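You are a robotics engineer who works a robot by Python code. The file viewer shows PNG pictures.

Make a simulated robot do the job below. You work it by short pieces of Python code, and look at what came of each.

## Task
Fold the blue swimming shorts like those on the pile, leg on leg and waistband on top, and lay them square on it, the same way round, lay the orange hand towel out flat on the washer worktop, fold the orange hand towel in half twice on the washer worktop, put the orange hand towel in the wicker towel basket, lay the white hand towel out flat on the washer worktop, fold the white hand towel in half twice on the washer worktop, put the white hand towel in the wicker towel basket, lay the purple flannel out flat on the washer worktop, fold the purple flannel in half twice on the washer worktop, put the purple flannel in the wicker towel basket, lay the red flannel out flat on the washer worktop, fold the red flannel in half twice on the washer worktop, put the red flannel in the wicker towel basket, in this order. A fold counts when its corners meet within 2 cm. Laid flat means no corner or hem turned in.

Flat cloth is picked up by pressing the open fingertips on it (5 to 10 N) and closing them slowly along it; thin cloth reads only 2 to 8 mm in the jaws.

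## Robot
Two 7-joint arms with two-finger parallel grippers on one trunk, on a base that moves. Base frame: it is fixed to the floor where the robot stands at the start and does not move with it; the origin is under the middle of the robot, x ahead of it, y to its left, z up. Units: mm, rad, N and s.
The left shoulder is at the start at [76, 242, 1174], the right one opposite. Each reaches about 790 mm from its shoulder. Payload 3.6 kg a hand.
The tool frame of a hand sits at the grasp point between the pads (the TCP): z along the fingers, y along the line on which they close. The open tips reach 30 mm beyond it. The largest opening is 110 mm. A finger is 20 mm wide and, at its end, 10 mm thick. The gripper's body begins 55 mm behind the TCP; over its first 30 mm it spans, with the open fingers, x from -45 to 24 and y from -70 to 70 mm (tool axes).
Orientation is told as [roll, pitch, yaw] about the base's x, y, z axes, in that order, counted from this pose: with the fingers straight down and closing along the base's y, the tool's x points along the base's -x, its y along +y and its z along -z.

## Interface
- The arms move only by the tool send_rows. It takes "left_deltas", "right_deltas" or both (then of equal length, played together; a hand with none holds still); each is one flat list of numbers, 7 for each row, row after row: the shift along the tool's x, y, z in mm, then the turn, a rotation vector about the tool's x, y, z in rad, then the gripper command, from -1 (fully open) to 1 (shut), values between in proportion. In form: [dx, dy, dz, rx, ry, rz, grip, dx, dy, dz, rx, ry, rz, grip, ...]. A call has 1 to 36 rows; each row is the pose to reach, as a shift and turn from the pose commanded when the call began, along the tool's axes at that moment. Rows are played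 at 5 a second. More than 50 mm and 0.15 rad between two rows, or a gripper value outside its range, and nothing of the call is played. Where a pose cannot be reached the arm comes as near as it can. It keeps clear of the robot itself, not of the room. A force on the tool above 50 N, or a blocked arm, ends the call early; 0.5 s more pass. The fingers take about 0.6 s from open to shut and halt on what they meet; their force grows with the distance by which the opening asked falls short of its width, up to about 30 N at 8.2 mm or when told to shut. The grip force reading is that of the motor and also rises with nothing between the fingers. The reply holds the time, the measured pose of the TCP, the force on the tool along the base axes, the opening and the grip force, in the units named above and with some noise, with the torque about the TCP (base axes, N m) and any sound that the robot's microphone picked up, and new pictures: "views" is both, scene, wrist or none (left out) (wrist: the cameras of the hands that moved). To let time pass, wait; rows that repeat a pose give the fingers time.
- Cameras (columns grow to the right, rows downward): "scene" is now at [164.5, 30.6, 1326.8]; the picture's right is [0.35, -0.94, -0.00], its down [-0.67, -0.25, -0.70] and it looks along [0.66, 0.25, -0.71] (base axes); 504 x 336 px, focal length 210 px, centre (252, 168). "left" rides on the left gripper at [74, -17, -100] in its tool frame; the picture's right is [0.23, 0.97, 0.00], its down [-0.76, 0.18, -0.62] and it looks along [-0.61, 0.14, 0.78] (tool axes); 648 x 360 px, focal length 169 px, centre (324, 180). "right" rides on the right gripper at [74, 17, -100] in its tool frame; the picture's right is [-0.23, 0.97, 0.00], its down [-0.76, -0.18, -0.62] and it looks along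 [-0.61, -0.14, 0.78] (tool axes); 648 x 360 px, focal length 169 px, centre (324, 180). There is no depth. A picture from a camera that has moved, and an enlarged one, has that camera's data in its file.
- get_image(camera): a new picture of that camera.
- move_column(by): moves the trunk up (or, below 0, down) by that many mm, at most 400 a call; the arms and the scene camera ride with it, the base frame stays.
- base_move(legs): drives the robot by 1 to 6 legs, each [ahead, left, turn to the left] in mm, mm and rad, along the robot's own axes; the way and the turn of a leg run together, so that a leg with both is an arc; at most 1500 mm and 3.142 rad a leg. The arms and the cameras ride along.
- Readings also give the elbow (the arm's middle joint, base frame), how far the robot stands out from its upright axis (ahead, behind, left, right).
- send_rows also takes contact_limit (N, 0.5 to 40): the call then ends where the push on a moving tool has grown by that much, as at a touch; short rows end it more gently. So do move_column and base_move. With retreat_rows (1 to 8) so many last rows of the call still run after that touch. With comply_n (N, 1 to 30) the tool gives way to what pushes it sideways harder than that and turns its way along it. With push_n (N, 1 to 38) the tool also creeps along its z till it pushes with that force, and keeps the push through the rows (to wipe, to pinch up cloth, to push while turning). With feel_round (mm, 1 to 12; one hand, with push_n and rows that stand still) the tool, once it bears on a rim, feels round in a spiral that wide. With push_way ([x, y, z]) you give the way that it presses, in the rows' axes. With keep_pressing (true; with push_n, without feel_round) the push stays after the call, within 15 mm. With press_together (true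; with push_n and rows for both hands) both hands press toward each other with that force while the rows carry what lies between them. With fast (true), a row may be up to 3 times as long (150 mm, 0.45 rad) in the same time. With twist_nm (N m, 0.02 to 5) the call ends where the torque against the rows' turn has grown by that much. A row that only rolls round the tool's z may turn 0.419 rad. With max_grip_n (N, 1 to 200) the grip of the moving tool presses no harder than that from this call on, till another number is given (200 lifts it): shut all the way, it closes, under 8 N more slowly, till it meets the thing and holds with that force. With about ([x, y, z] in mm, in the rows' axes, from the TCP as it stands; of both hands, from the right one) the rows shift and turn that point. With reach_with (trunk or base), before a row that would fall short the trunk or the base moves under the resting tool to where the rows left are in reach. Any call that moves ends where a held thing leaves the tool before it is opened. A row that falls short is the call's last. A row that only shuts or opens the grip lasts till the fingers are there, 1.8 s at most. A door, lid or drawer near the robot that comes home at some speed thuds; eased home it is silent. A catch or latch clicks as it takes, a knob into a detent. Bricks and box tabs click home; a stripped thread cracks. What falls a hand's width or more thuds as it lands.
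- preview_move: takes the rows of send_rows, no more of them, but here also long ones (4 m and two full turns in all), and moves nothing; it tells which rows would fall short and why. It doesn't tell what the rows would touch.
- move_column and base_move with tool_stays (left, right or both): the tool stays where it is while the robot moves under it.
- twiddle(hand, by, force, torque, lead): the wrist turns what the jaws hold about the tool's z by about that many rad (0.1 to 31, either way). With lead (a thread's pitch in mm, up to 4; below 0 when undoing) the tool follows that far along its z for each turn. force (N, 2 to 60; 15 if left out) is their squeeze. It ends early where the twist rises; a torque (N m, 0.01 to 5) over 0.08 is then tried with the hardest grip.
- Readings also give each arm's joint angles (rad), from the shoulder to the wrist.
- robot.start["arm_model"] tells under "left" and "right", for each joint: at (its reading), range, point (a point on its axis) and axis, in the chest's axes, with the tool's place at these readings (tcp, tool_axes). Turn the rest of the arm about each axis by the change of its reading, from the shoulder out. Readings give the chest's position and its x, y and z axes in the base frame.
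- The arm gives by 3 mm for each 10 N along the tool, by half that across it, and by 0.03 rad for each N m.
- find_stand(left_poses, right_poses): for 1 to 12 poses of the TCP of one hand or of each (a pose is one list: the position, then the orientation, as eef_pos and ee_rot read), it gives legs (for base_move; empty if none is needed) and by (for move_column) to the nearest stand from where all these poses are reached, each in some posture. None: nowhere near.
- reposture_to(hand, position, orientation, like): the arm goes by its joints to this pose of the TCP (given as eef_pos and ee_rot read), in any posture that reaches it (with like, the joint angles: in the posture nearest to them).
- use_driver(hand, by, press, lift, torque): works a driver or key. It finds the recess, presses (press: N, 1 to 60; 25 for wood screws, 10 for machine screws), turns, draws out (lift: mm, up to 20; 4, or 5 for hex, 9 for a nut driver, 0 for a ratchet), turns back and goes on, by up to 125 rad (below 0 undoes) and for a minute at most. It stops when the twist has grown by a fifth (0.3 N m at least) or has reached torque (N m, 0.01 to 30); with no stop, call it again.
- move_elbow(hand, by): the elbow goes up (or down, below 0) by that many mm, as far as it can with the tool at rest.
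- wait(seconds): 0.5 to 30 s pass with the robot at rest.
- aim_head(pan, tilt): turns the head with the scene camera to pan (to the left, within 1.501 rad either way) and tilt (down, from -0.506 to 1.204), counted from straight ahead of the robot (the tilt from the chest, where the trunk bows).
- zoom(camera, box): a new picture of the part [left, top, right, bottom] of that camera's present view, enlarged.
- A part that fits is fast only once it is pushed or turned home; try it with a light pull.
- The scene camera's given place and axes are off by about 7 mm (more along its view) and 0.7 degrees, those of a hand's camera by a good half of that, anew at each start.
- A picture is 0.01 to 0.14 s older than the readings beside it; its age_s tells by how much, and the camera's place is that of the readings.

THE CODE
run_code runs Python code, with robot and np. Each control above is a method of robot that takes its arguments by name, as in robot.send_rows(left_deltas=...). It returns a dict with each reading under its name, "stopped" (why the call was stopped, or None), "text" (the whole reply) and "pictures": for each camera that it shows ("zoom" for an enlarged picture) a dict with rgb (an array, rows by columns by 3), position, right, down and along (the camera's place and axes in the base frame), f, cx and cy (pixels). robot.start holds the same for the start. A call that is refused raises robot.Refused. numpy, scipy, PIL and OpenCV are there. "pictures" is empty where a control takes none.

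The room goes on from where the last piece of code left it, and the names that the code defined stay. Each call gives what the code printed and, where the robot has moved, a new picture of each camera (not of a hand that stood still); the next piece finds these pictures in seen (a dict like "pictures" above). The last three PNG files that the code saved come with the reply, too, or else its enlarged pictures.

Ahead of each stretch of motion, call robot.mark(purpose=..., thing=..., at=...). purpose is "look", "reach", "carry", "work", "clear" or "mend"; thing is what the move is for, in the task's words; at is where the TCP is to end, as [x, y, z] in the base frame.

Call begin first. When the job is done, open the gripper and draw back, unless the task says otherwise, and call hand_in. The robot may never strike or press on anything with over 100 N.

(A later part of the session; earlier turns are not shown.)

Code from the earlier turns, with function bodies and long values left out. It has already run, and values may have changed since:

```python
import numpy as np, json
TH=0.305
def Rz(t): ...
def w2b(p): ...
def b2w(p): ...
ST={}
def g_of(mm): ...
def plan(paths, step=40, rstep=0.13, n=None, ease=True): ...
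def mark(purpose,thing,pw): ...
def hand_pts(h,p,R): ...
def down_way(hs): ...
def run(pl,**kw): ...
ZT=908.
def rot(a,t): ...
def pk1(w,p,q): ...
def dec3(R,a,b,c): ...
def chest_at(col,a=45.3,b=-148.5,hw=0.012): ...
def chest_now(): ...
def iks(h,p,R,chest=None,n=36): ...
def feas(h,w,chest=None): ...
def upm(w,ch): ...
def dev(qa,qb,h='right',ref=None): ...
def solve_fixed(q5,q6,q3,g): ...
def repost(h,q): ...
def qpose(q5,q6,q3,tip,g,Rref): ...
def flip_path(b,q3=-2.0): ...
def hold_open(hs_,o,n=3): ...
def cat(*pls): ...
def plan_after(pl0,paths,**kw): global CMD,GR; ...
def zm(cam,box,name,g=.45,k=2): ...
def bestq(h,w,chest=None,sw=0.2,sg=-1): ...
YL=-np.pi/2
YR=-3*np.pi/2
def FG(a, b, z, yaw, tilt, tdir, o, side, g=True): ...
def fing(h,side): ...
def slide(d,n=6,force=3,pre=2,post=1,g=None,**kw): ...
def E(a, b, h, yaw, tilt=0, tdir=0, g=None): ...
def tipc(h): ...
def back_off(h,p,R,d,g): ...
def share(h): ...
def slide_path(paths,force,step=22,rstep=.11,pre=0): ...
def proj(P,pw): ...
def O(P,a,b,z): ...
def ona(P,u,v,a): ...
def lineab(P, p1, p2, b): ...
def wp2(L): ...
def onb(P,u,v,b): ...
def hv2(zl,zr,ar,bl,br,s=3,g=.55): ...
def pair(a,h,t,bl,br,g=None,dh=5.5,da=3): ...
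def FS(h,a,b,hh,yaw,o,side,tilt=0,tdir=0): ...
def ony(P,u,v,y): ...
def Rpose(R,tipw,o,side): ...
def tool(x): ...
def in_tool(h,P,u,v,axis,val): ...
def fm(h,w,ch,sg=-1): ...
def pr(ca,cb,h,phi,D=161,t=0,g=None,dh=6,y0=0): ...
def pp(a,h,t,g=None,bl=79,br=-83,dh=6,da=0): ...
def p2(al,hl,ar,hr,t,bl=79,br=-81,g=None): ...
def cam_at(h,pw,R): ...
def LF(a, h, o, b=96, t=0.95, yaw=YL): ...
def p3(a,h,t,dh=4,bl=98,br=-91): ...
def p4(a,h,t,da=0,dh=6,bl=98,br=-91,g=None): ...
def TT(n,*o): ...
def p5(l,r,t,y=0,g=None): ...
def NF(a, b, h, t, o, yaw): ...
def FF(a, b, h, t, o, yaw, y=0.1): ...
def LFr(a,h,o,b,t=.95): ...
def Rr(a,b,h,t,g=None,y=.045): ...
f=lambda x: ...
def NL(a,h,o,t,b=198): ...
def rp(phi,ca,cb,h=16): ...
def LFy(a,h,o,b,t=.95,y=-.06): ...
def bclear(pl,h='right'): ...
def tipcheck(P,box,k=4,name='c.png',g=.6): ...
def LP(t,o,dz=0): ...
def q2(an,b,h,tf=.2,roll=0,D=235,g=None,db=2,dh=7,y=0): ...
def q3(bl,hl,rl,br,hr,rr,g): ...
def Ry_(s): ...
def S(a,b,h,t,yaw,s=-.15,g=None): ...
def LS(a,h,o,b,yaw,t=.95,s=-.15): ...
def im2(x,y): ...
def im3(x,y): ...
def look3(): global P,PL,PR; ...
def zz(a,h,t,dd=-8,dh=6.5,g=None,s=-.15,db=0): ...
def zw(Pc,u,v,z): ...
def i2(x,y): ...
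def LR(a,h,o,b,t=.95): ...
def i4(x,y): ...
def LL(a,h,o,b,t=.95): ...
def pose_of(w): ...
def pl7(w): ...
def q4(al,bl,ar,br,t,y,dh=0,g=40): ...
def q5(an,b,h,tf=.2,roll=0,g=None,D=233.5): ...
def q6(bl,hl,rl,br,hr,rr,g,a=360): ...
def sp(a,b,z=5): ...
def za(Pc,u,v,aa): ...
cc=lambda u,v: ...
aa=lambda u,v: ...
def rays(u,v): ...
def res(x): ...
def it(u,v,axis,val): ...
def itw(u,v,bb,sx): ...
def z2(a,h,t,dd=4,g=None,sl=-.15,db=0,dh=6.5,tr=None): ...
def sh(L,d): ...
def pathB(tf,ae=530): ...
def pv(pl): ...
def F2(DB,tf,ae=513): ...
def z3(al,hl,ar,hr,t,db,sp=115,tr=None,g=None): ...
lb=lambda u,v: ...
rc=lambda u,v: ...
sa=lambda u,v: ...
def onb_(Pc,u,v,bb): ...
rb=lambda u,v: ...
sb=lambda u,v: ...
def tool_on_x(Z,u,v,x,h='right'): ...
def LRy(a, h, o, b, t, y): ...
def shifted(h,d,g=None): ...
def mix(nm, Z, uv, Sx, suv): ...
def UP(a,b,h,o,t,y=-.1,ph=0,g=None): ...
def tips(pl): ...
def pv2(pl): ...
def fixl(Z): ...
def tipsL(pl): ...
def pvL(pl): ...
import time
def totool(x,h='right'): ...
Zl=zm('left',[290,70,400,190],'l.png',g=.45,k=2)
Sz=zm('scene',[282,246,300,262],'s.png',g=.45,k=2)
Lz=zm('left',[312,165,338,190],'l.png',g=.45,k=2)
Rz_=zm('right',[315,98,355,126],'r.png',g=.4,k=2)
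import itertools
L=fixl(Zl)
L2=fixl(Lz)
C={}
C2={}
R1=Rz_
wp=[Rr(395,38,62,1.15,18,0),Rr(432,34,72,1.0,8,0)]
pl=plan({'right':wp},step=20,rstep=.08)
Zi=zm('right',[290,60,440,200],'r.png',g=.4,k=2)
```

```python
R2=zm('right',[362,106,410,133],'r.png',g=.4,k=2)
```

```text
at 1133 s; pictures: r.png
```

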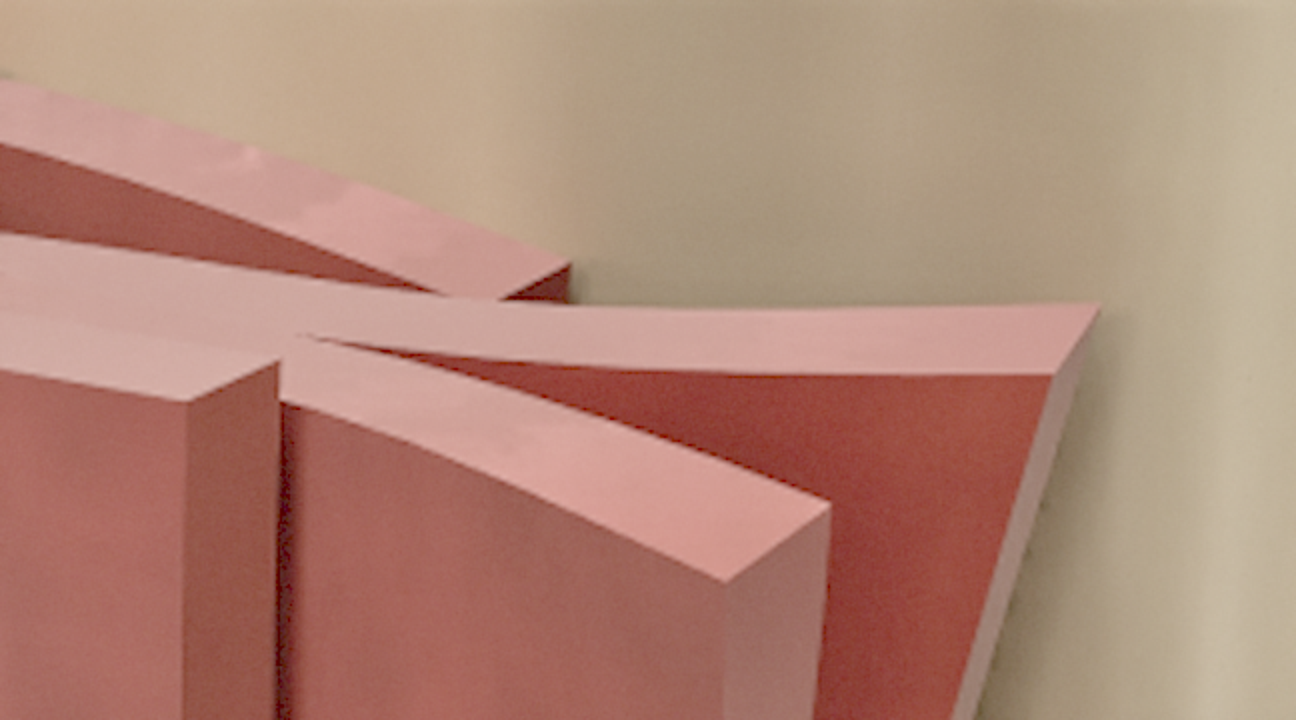

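```python
V=dict(OU=[((198,302),(186,402)),((303,275),(280,358))],IU=[((477,492),(726,583)),((585,435),(831,504))],T=[((803,340),(1054,374)),((889,285),(1101,303))],B=[((605,249),(483,310)),((700,217),(571,262))])
C={}
for n,v in V.items():
    xs=[TT(n,(R1,*p),(R2,*q)) for p,q in v];C[n]=(xs[0]+xs[1])/2
for p,q in itertools.combinations(C,2):
    d=C[p]-C[q];print(p,q,np.hypot(d[0],d[1]).round(1),np.linalg.norm(d).round(1))
print(C)
```

```text
OU [419.2  16.3  28.3] [0.2 0.2]
OU [419.3  16.5  24.1] [0.2 0.2]
IU [402.1  20.5  23.7] [0.2 0.2]
IU [401.9  19.7  19.5] [0.2 0.2]
T [400.5  18.6  11.7] [0.2 0.2]
T [401.8  18.3   7.8] [0.1 0.1]
B [422.7  20.3  11.5] [0.3 0.3]
B [422.6  20.1   7.6] [0.2 0.2]
OU IU 17.7 18.3
OU T 18.2 24.6
OU B 5.1 17.4
IU T 1.9 12.0
IU B 20.6 23.9
T B 21.6 21.6
{'OU': array([419.27604522,  16.40123193,  26.2       ]), 'IU': array([401.99285511,  20.11254434,  21.6       ]), 'T': array([401.15115865,  18.43801543,   9.75      ]), 'B': array([422.62779473,  20.22101925,   9.55      ])}
at 1133 s; pictures: none, as the robot has not moved
```

```python
Se=zm('scene',[235,195,315,265],'s.png')
for uv in [(300,185),(657,195),(690,558),(258,548),(440,577),(530,593),(530,554)]: print(zw(Se,*uv,21))
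print(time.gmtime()[3:5])
```

```text
[554.7 145.6  21. ]
[551.  14.  21.]
[417.2  20.1  21. ]
[419.9 159.5  21. ]
[410.8 101.   21. ]
[405.9  72.7  21. ]
[418.3  71.6  21. ]
(8, 21)
at 1133 s; pictures: s.png
```

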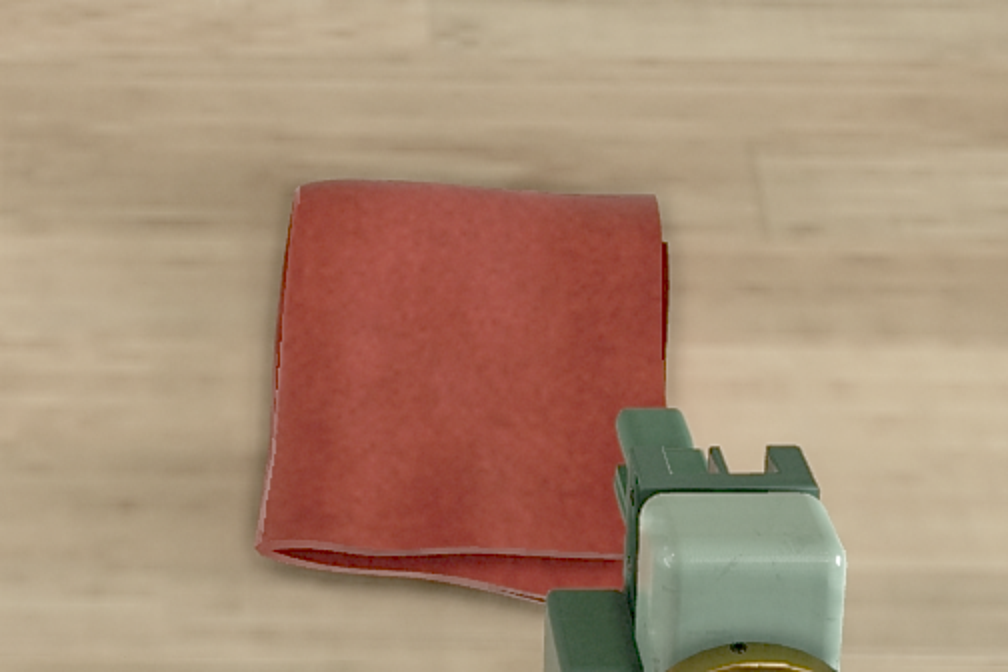

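```python
wp=[Rr(468,66,62,.76,0,0),Rr(484,82,42,.57,0,0),Rr(484,82,31,.55,0,0)]
pl=plan({'right':wp},step=18,rstep=.09)
if pv2(pl):
    run(pl)
    print(tipc('right'),b2w(ST['right_ft_force']).round(1))
    wp=[Rr(484,82,26,.55,0,0)]
    run(plan({'right':wp},step=3),push_n=4,push_way=down_way(['right']))
    print(tipc('right'),b2w(ST['right_ft_force']).round(1))
Zi=zm('right',[250,60,420,200],'r.png',g=.4,k=2)
```

```text
8 rows: every row is in reach | clearances {}
[483.4  82.2  29.6] [ 1.  -0.1  1.2]
[483.3  82.1  25.6] [ 0.4 -0.1  3. ]
at 1136 s; pictures: scene, right, r.png
```

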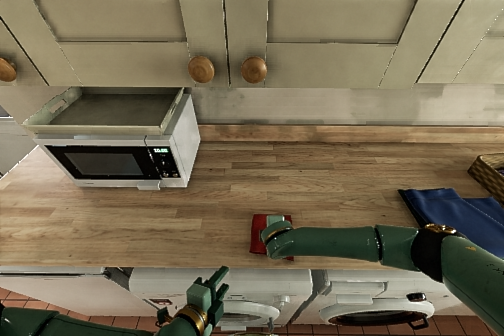

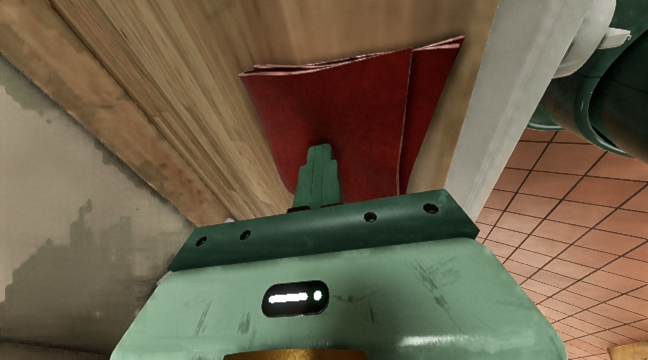

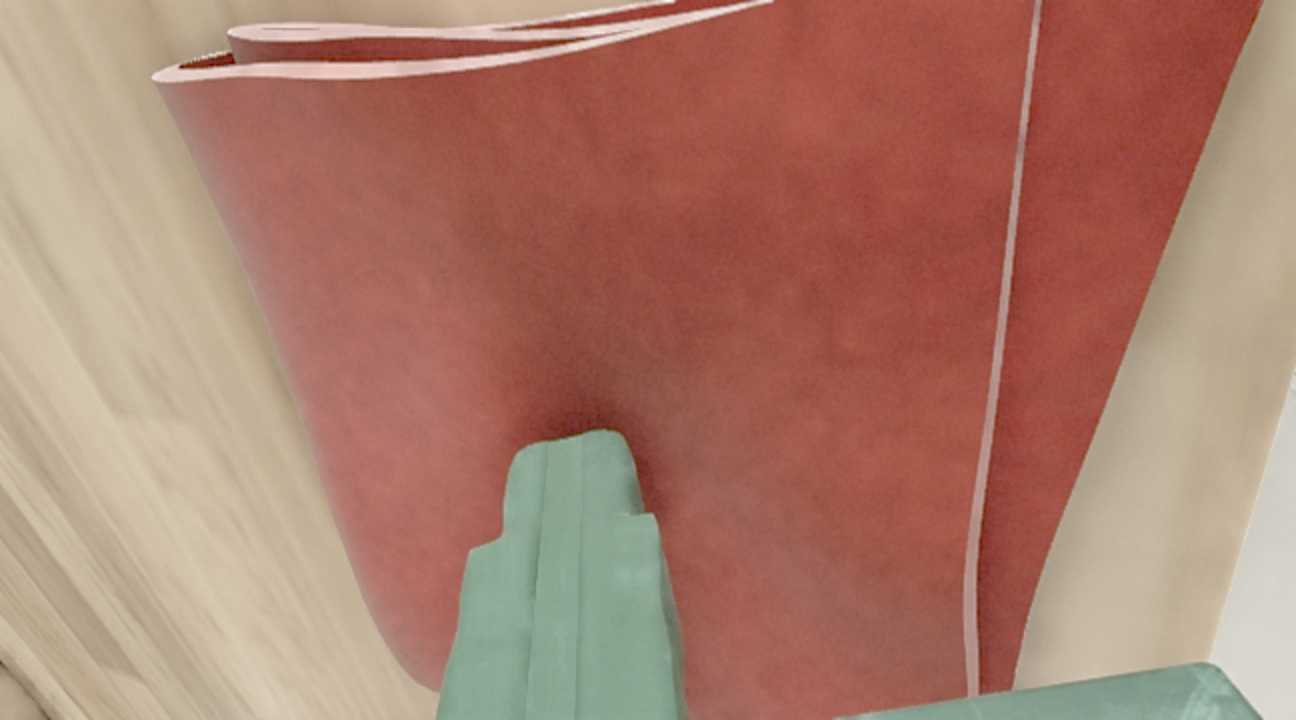

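```python
mark('work','red flannel',Rr(449,115,25,.55,0,0)['p'])
slide_path({'right':[Rr(448.5,115,25.4,.55,0,0)]},4,step=10,pre=1)
print(tipc('right'),b2w(ST['right_ft_force']).round(1))
Zi=zm('right',[380,10,520,120],'r.png',g=.4,k=2)
Zl=zm('left',[270,60,420,200],'l.png',g=.45,k=2)
```

```text
8 rows: every row is in reach
[448.3 114.9  24.5] [ 2.2 -0.8  3.3]
at 1138 s; pictures: scene, right, r.png, l.png
```

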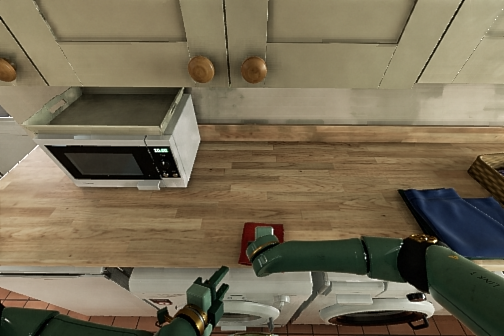

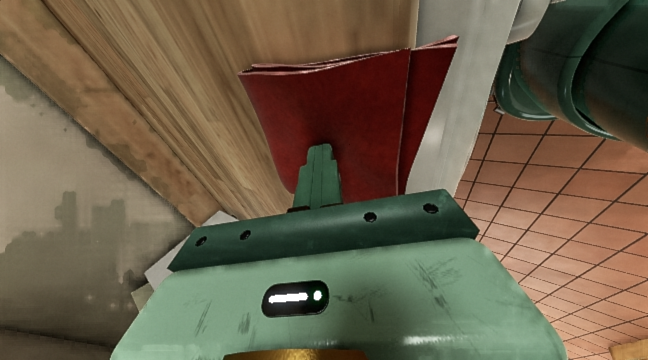

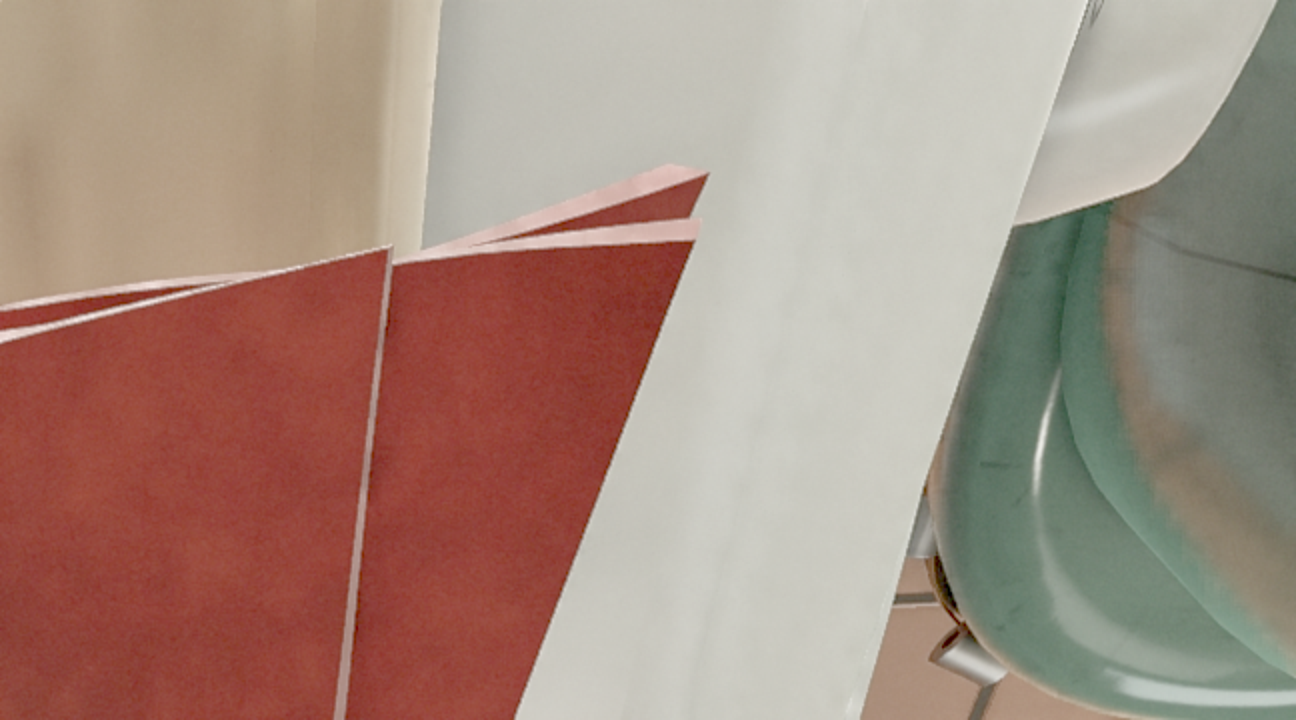

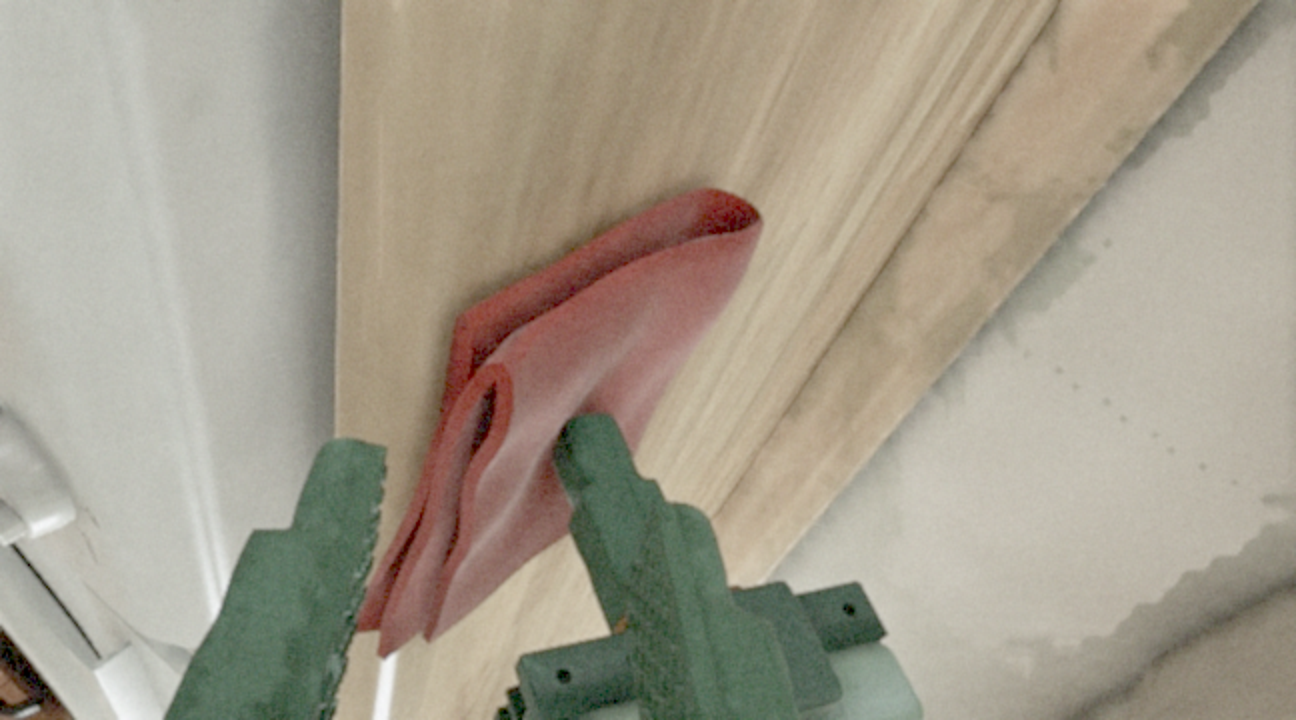

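```python
wp=[S(446,114,48,.6,YR,0,6),S(410,94,66,.82,YR,.1,22),S(362,66,48,1.08,YR,.2,38),LS(349,-5,42,56,YR,1.25,.25)]
pl=plan({'right':wp},step=20,rstep=.09)
tips(pl)
print((Rz(-TH)@wp[-1]['R'])[:,2])
if pv2(pl):
    mark('reach','red flannel',LS(379,10,8,62,YR,1.3,.25)['p'])
    run(pl)
Zi=zm('right',[270,80,390,190],'r.png',g=.4,k=2)
Se=zm('scene',[236,225,306,285],'s.png')
```

```text
low [447. 115.  37.] up [449. 115.  39.] 3
low [441. 113.  49.] up [448. 113.  54.] 8
low [428. 107.  55.] up [438. 107.  64.] 14
low [411.  98.  58.] up [424.  98.  71.] 19
low [395.  90.  57.] up [411.  90.  75.] 24
low [378.  82.  51.] up [395.  81.  74.] 29
low [362.  73.  41.] up [380.  73.  70.] 34
low [353.  66.  30.] up [370.  66.  64.] 38
low [350.  60.  16.] up [365.  60.  53.] 40
low [349.  57.   2.] up [363.  57.  41.] 41
low [349.  56.  -5.] up [362.  56.  35.] 42
[ 0.91948299 -0.24740396 -0.30551975]
11 rows: every row is in reach | clearances {'hands': 62}
at 1141 s; pictures: scene, right, r.png, s.png
```

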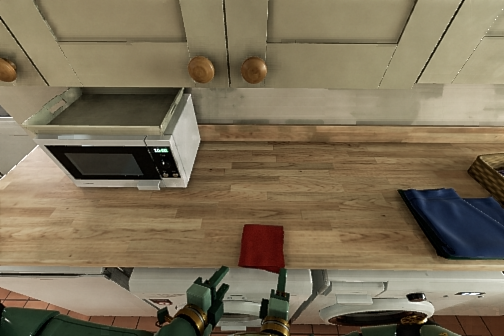

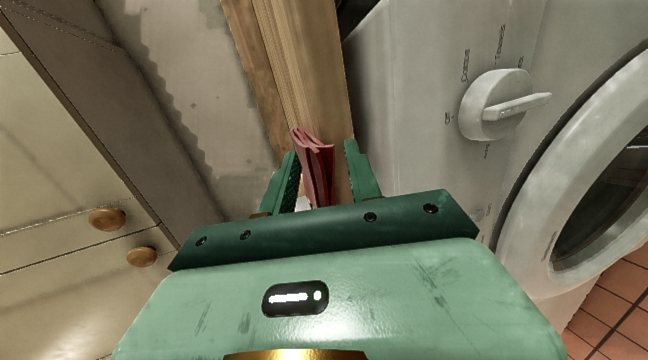

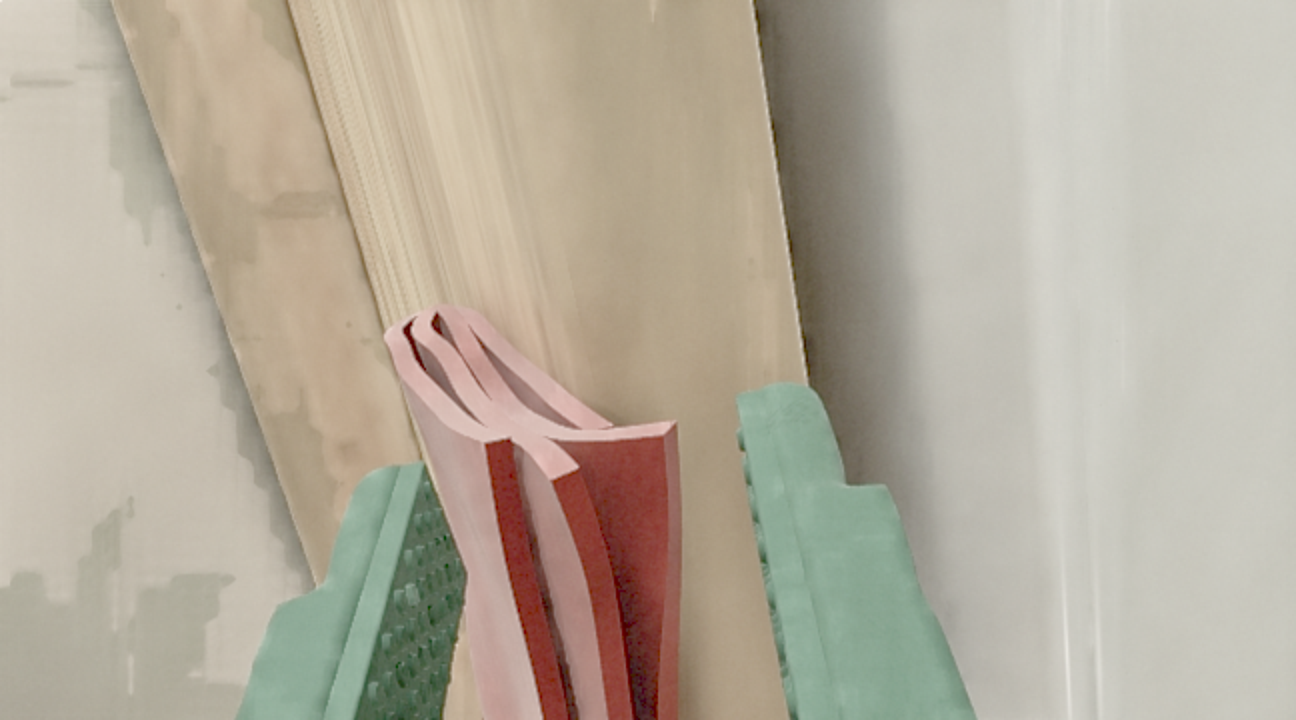

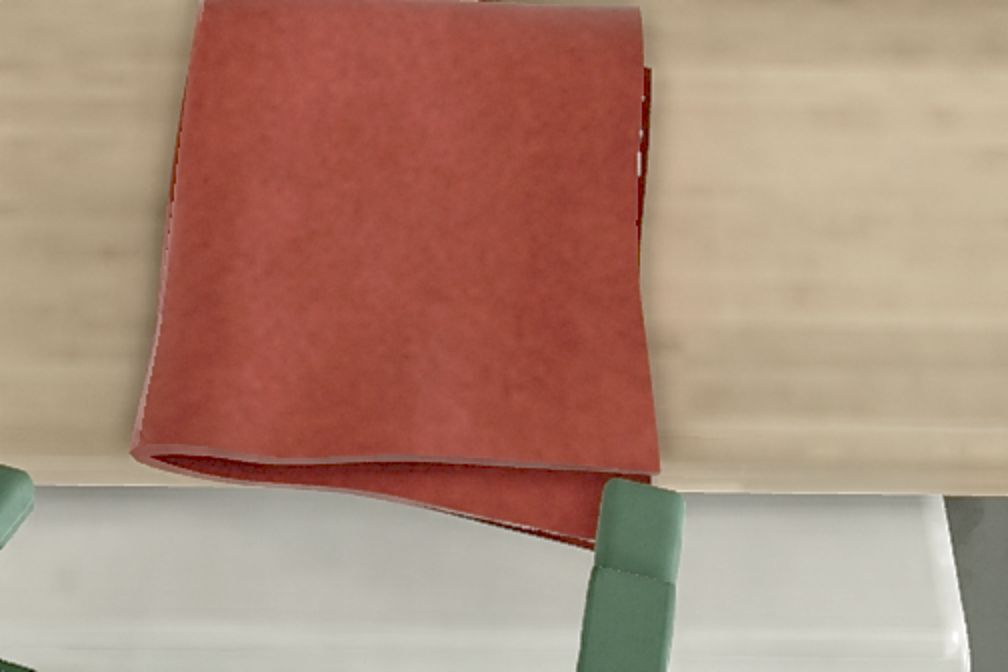

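```python
TT('OU',(Zi,498,440),(Se,659,472))
for n,uv in dict(OU=(498,440),IU=(566,473),T=(669,428),B=(612,428)).items(): print(n,[onb_(Zi,*uv,b) for b in (49,51,53,55)])
for uv,h in [((659,472),22),((595,470),22),((595,540),17),((595,548),7),((500,518),14),((400,497),14),((400,461),22),((135,455),18),((640,10),18),((700,492),0)]: print(uv,zw(Se,*uv,h))
def clr(wl,wr):
    A=hand_pts('left',w2b(wl['p']),wl['R']);B_=hand_pts('right',w2b(wr['p']),wr['R'])
    return round(min(np.linalg.norm(c-d)-r-q for c,r in A for d,q in B_),1)
for sr in (-.15,-.25,-.35):
    for sl in (-.3,-.4,-.5):
        print(sr,sl,[clr(LS(378,8,30,bl,YL,1.3,sl),LS(361,12,5,62,YR,1.3,sr)) for bl in (90,96,102)])
```

```text
OU [375.9  51.4  22.9] [2.9 2.9]
OU [array([378.7,  49. ,  23.3]), array([388.5,  51. ,  22.1]), array([398.4,  53. ,  21. ]), array([408.2,  55. ,  19.8])]
IU [array([348. ,  49. ,  19.8]), array([356. ,  51. ,  18.4]), array([364.,  53.,  17.]), array([372. ,  55. ,  15.7])]
T [array([355.7,  49. ,   3.5]), array([364.1,  51. ,   1.2]), array([372.6,  53. ,  -1.1]), array([381. ,  55. ,  -3.5])]
B [array([365.2,  49. ,   9. ]), array([374.2,  51. ,   7. ]), array([383.2,  53. ,   5. ]), array([392.2,  55. ,   3. ])]
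(659, 472) [375.4  54.1  22. ]
(595, 470) [375.7  70.9  22. ]
(595, 540) [360.1  71.8  17. ]
(595, 548) [361.2  70.8   7. ]
(500, 518) [366.3  96.   14. ]
(400, 497) [371.4 122.2  14. ]
(400, 461) [377.9 122.3  22. ]
(135, 455) [380.5 192.6  18. ]
(640, 10) [511.4  45.1  18. ]
(700, 492) [377.7  40.3   0. ]
-0.15 -0.3 [np.float64(-22.3), np.float64(-19.8), np.float64(-16.2)]
-0.15 -0.4 [np.float64(-16.6), np.float64(-12.4), np.float64(-7.7)]
-0.15 -0.5 [np.float64(-7.8), np.float64(-2.9), np.float64(2.3)]
-0.25 -0.3 [np.float64(-16.0), np.float64(-11.9), np.float64(-7.3)]
-0.25 -0.4 [np.float64(-7.9), np.float64(-2.9), np.float64(2.2)]
-0.25 -0.5 [np.float64(1.9), np.float64(7.2), np.float64(12.6)]
-0.35 -0.3 [np.float64(-7.9), np.float64(-3.0), np.float64(2.2)]
-0.35 -0.4 [np.float64(1.5), np.float64(6.8), np.float64(12.3)]
-0.35 -0.5 [np.float64(11.8), np.float64(17.3), np.float64(22.9)]
at 1141 s; pictures: none, as the robot has not moved
```

```python
print('finger in scene',zw(Se,645,486,41),'told',fing('right',-1)-[0,0,ZT])
sr=-.3
wp=[LS(352,-6,42,59,YR,1.27,.05),LS(361,-7,42,62,YR,1.3,-.2),LS(371,-5,40,63,YR,1.32,sr),LS(371,5,26,63,YR,1.34,sr),LS(370.5,11,14,63,YR,1.35,sr)]
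pl=plan({'right':wp},step=8,rstep=.09)
tips(pl)
if pv2(pl):
    run(pl)
Zi=zm('right',[270,80,390,190],'r.png',g=.4,k=2)
Se=zm('scene',[236,225,306,285],'s.png')
```

```text
finger in scene [365.4  60.9  41. ] told [361.9  55.6  33. ]
low [349.  57.  -5.] up [362.  57.  35.] 42
low [351.  58.  -6.] up [363.  58.  34.] 42
low [352.  59.  -6.] up [365.  59.  34.] 42
low [354.  60.  -7.] up [366.  60.  34.] 42
low [358.  61.  -7.] up [369.  61.  33.] 42
low [362.  62.  -7.] up [373.  62.  33.] 42
low [370.  63.  -5.] up [380.  63.  34.] 40
low [371.  63.   5.] up [377.  63.  31.] 27
low [371.  63.  11.] up [374.  63.  25.] 14
9 rows: every row is in reach | clearances {}
at 1143 s; pictures: scene, right, r.png, s.png
```

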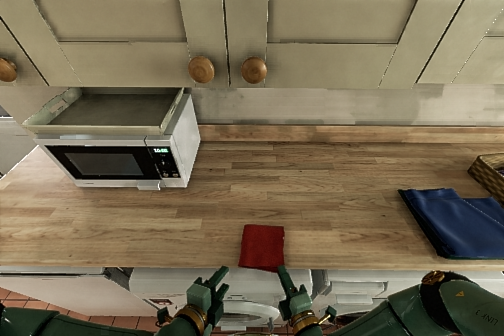

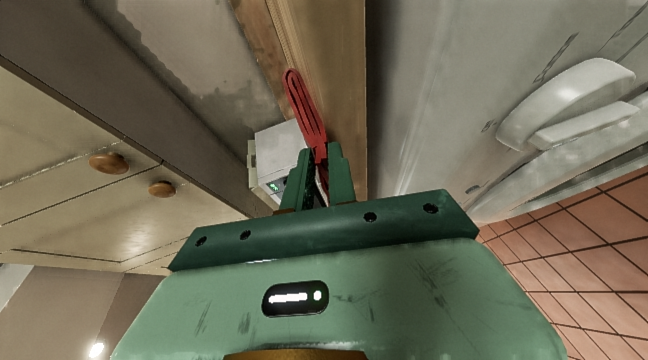

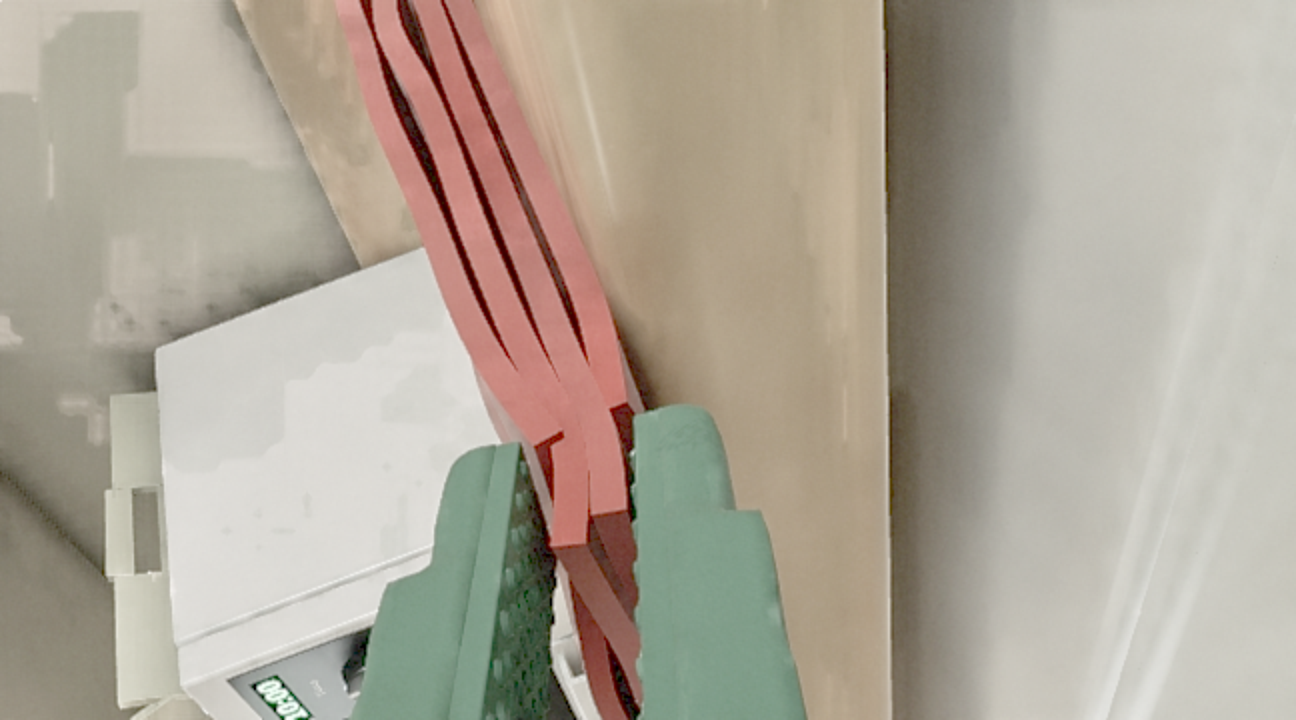

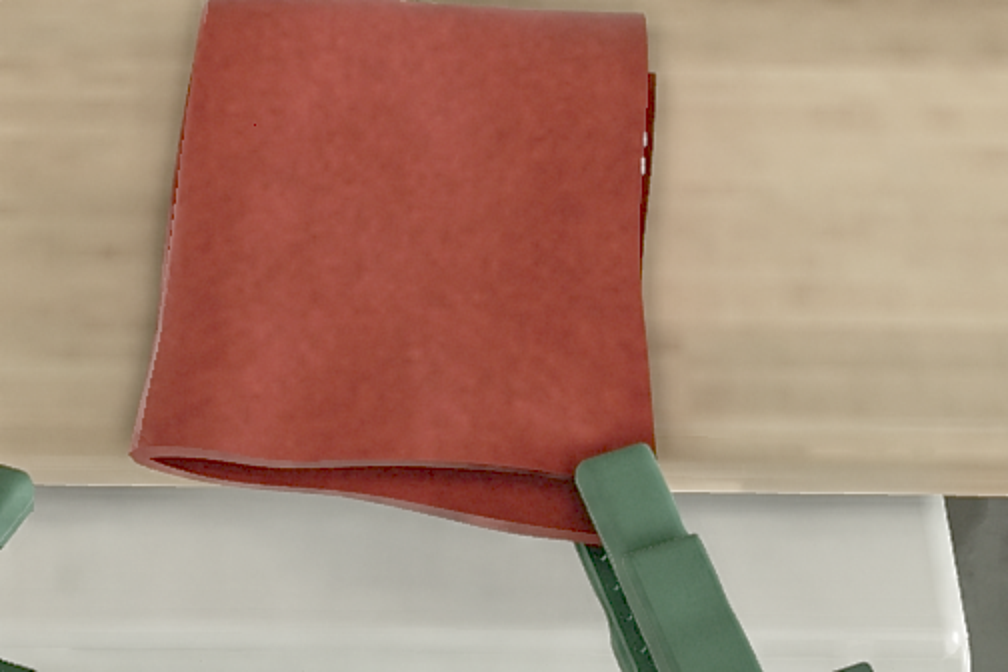

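```python
for n,uv in dict(OU=(550,438),IU=(570,545),T=(607,514),B=(620,407),low=(636,415),up=(520,444)).items(): print(n,[tool_on_x(Zi,*uv,x) for x in (6,8,10,12)],onb_(Zi,*uv,51))
Zi2=zm('right',[300,130,340,175],'r.png',g=.35,k=2)
Zl=zm('left',[280,140,350,210],'l.png',g=.45,k=2)
```

```text
OU [array([ 6. , -6.9, 39. ]), array([ 8. , -6.2, 35. ]), array([10. , -5.5, 30.9]), array([12. , -4.8, 26.8])] [374.6  51.   21.3]
IU [array([ 6. , -3.2, 10.7]), array([ 8. , -2.6,  7.4]), array([10. , -2. ,  4.2]), array([12. , -1.4,  1. ])] [356.4  51.   23.6]
T [array([ 6. ,  1.2, 16. ]), array([ 8. ,  1.7, 12.6]), array([10. ,  2.2,  9.2]), array([12. ,  2.6,  5.8])] [358.9  51.   18.2]
B [array([ 6.,  3., 44.]), array([ 8. ,  3.5, 39.8]), array([10. ,  3.9, 35.5]), array([12. ,  4.3, 31.3])] [375.3  51.   11.6]
low [array([ 6. ,  5.3, 40.5]), array([ 8. ,  5.6, 36.4]), array([10. ,  6. , 32.3]), array([12. ,  6.3, 28.1])] [372.9  51.   10.1]
up [array([  6. , -11.2,  39.1]), array([  8. , -10.4,  35.1]), array([10. , -9.5, 31. ]), array([12. , -8.7, 26.9])] [375.5  51.   25.1]
at 1143 s; pictures: r.png, l.png
```

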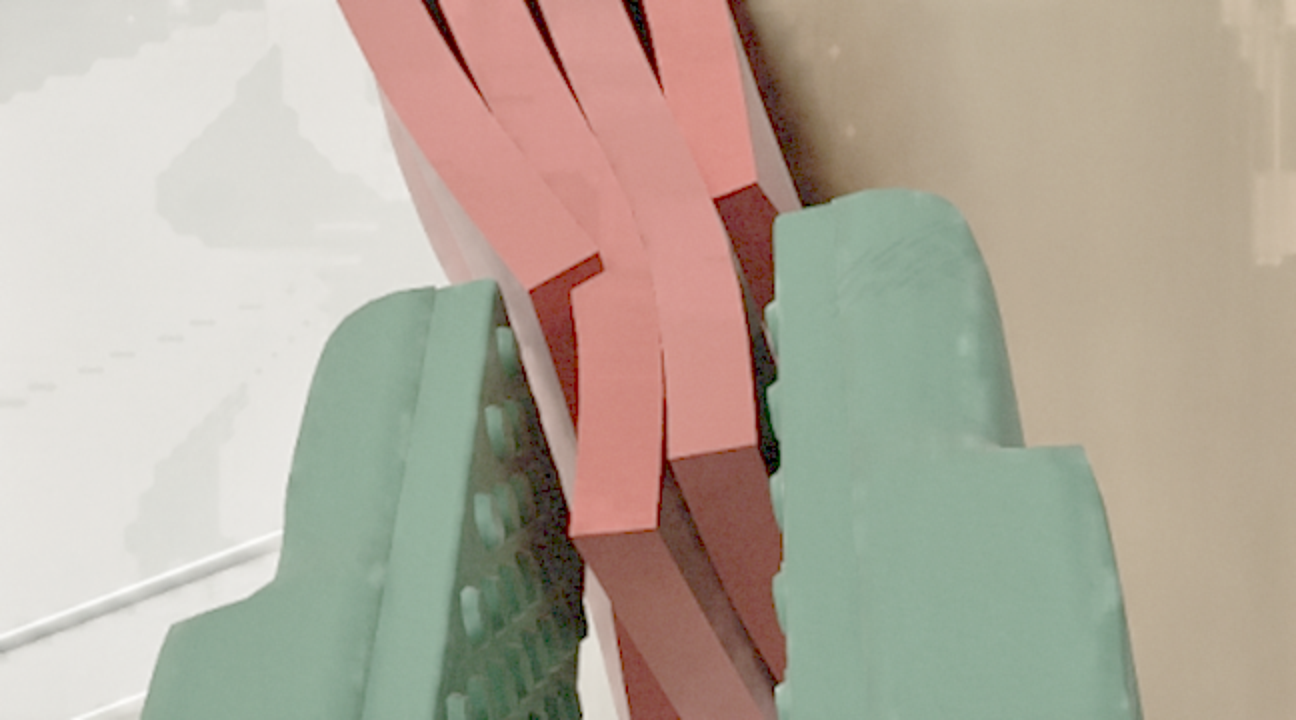

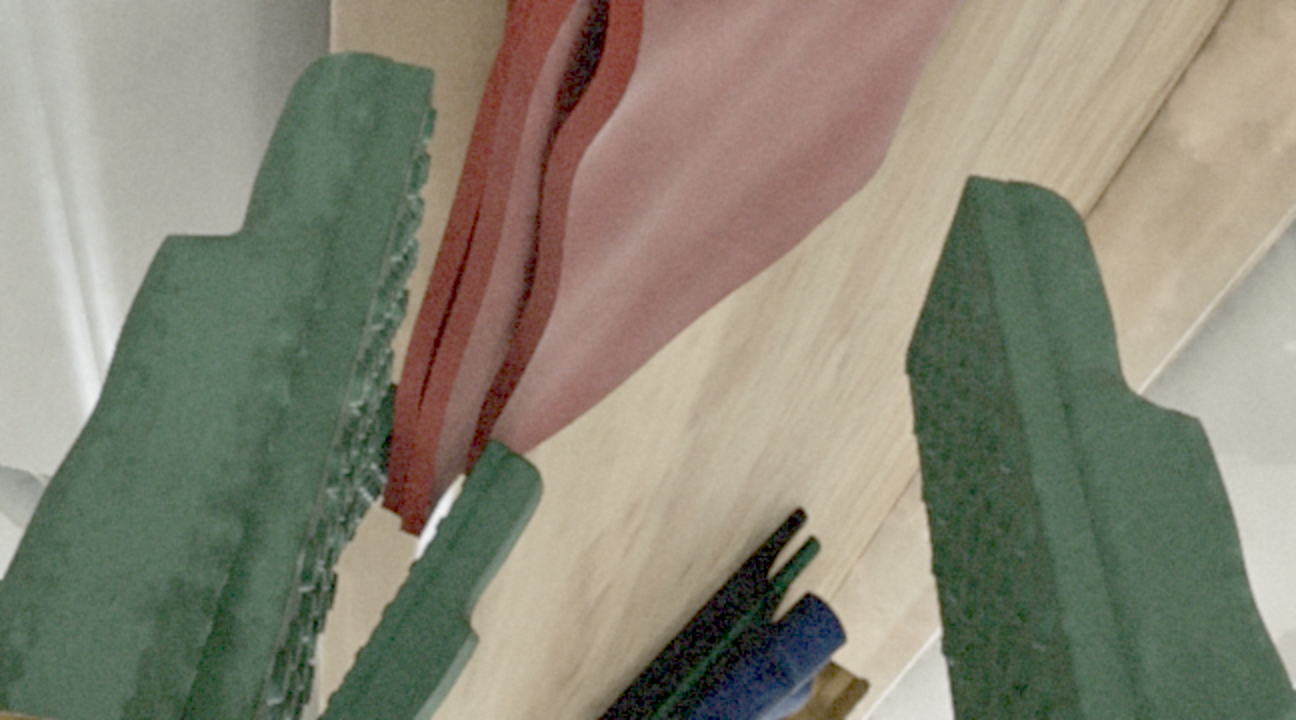

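```python
wp=[LS(367,11.5,15,61.5,YR,1.35,sr),LS(364,12,14,59.5,YR,1.35,sr),LS(364,12,5,59.5,YR,1.35,sr)]
wp[-1]['g']=g_of(0)
pl=plan({'right':wp},step=2.2,rstep=.09)
pl['right']+=[pl['right'][-1]]
tips(pl)
if pv2(pl):
    run(pl)
print(ST['right_opening'],ST['right_finger_force'])
Zi=zm('right',[290,115,350,180],'r.png',g=.35,k=2)
Se=zm('scene',[236,225,306,285],'s.png')
for n,uv in dict().items(): print(n,[tool_on_x(Zi,*uv,x) for x in (6,8,10,12)],onb_(Zi,*uv,51))
```

```text
low [369.  63.  11.] up [372.  63.  25.] 14
low [367.  62.  12.] up [371.  62.  26.] 15
low [365.  60.  12.] up [369.  60.  26.] 15
low [364.  59.  12.] up [367.  59.  25.] 14
low [364.  59.  14.] up [366.  59.  21.] 7
low [364.  59.  14.] up [365.  59.  17.] 2
low [365.  60.  14.] up [365.  60.  14.] 0
low [365.  60.  14.] up [365.  60.  14.] 0
8 rows: every row is in reach | clearances {}
7.4 20.6
at 1144 s; pictures: scene, right, r.png, s.png
```

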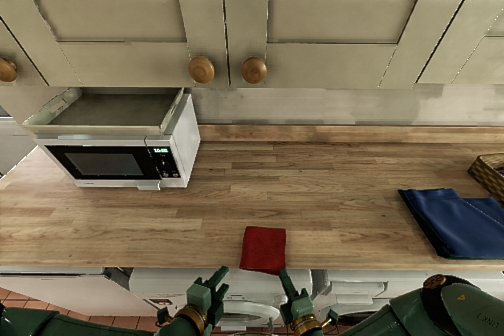

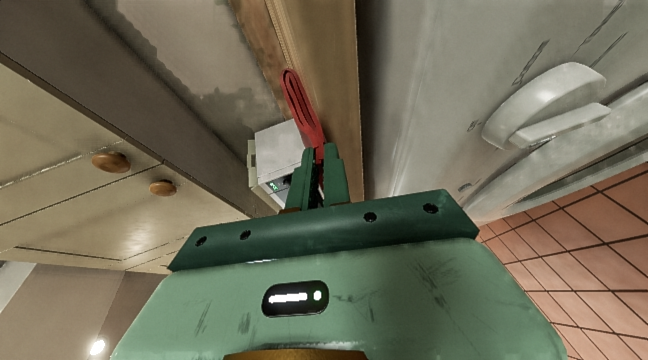

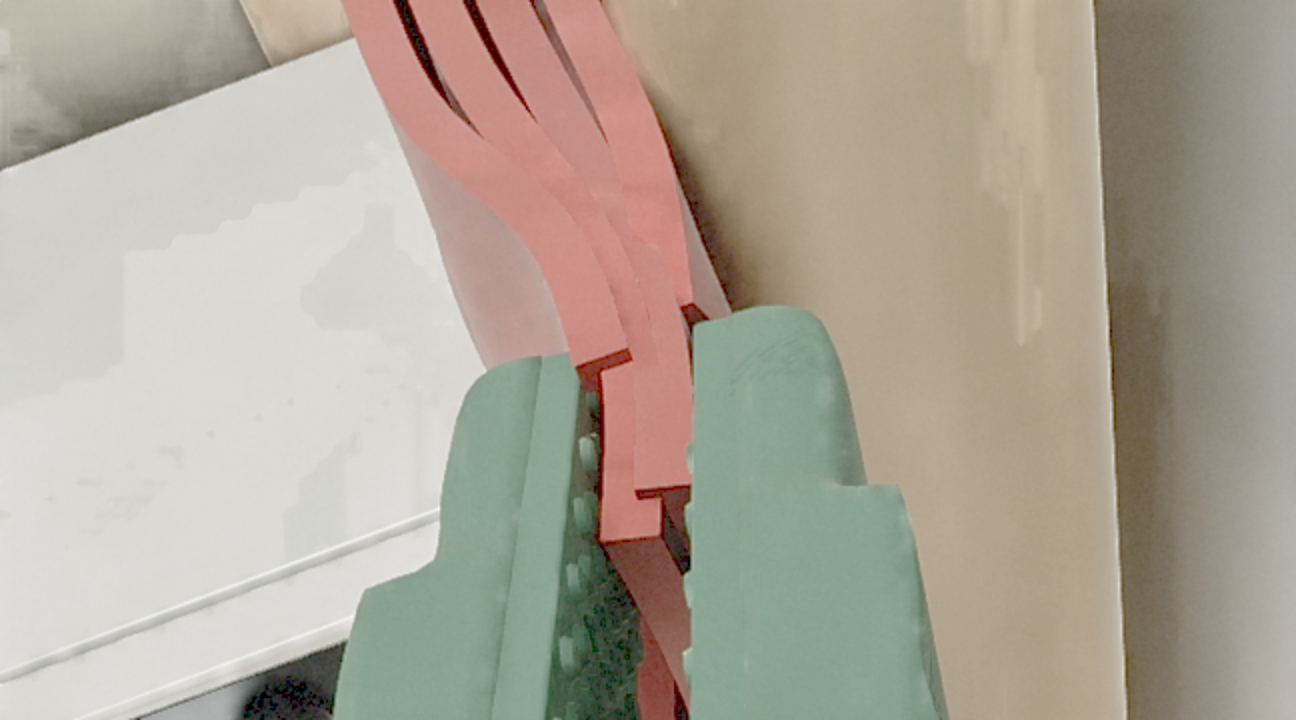

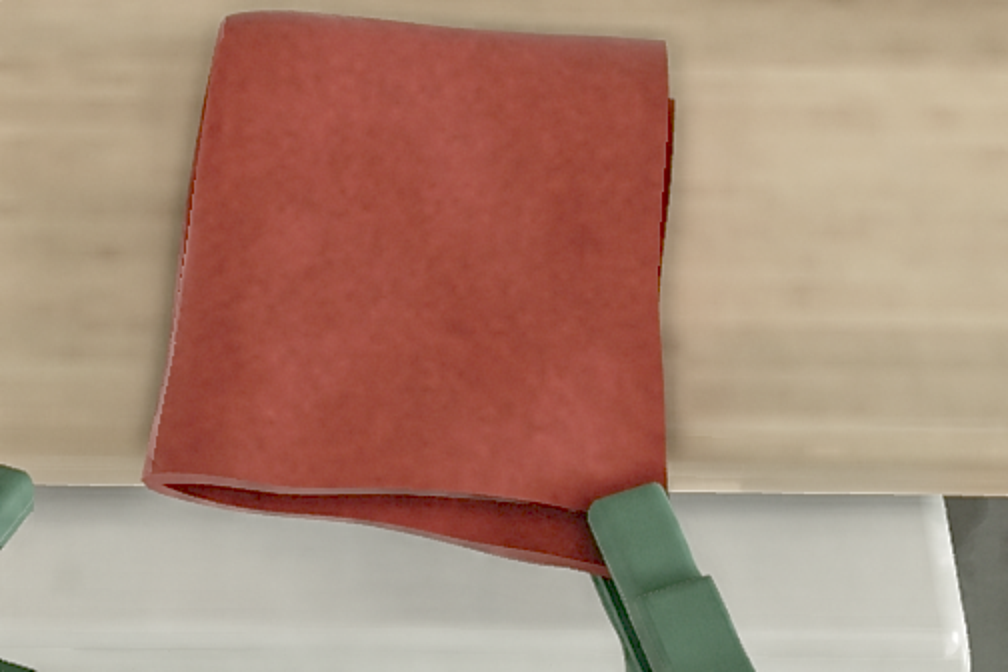

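```python
def RS(a,b,h,t,s,g=None): return S(a,b,h,t,YR,s,g)
print(tipc('right'))
wp=[RS(348,60,15,1.33,sr),RS(348,60,28,1.33,sr),RS(358,60,31,1.35,sr)]
pl=plan({'right':wp},step=5,rstep=.09)
if pv2(pl):
    mark('work','red flannel',wp[-1]['p'])
    run(pl)
print(ST['right_opening'],ST['right_finger_force'],tipc('right'))
Zi=zm('right',[270,60,380,180],'r.png',g=.35,k=2)
Se=zm('scene',[236,225,306,285],'s.png')
Zl=zm('left',[270,90,370,210],'l.png',g=.45,k=2)
```

```text
[365.1  59.6  13.6]
10 rows: every row is in reach | clearances {}
7.3 19.9 [357.7  59.7  30.1]
at 1147 s; pictures: scene, right, r.png, s.png, l.png
```

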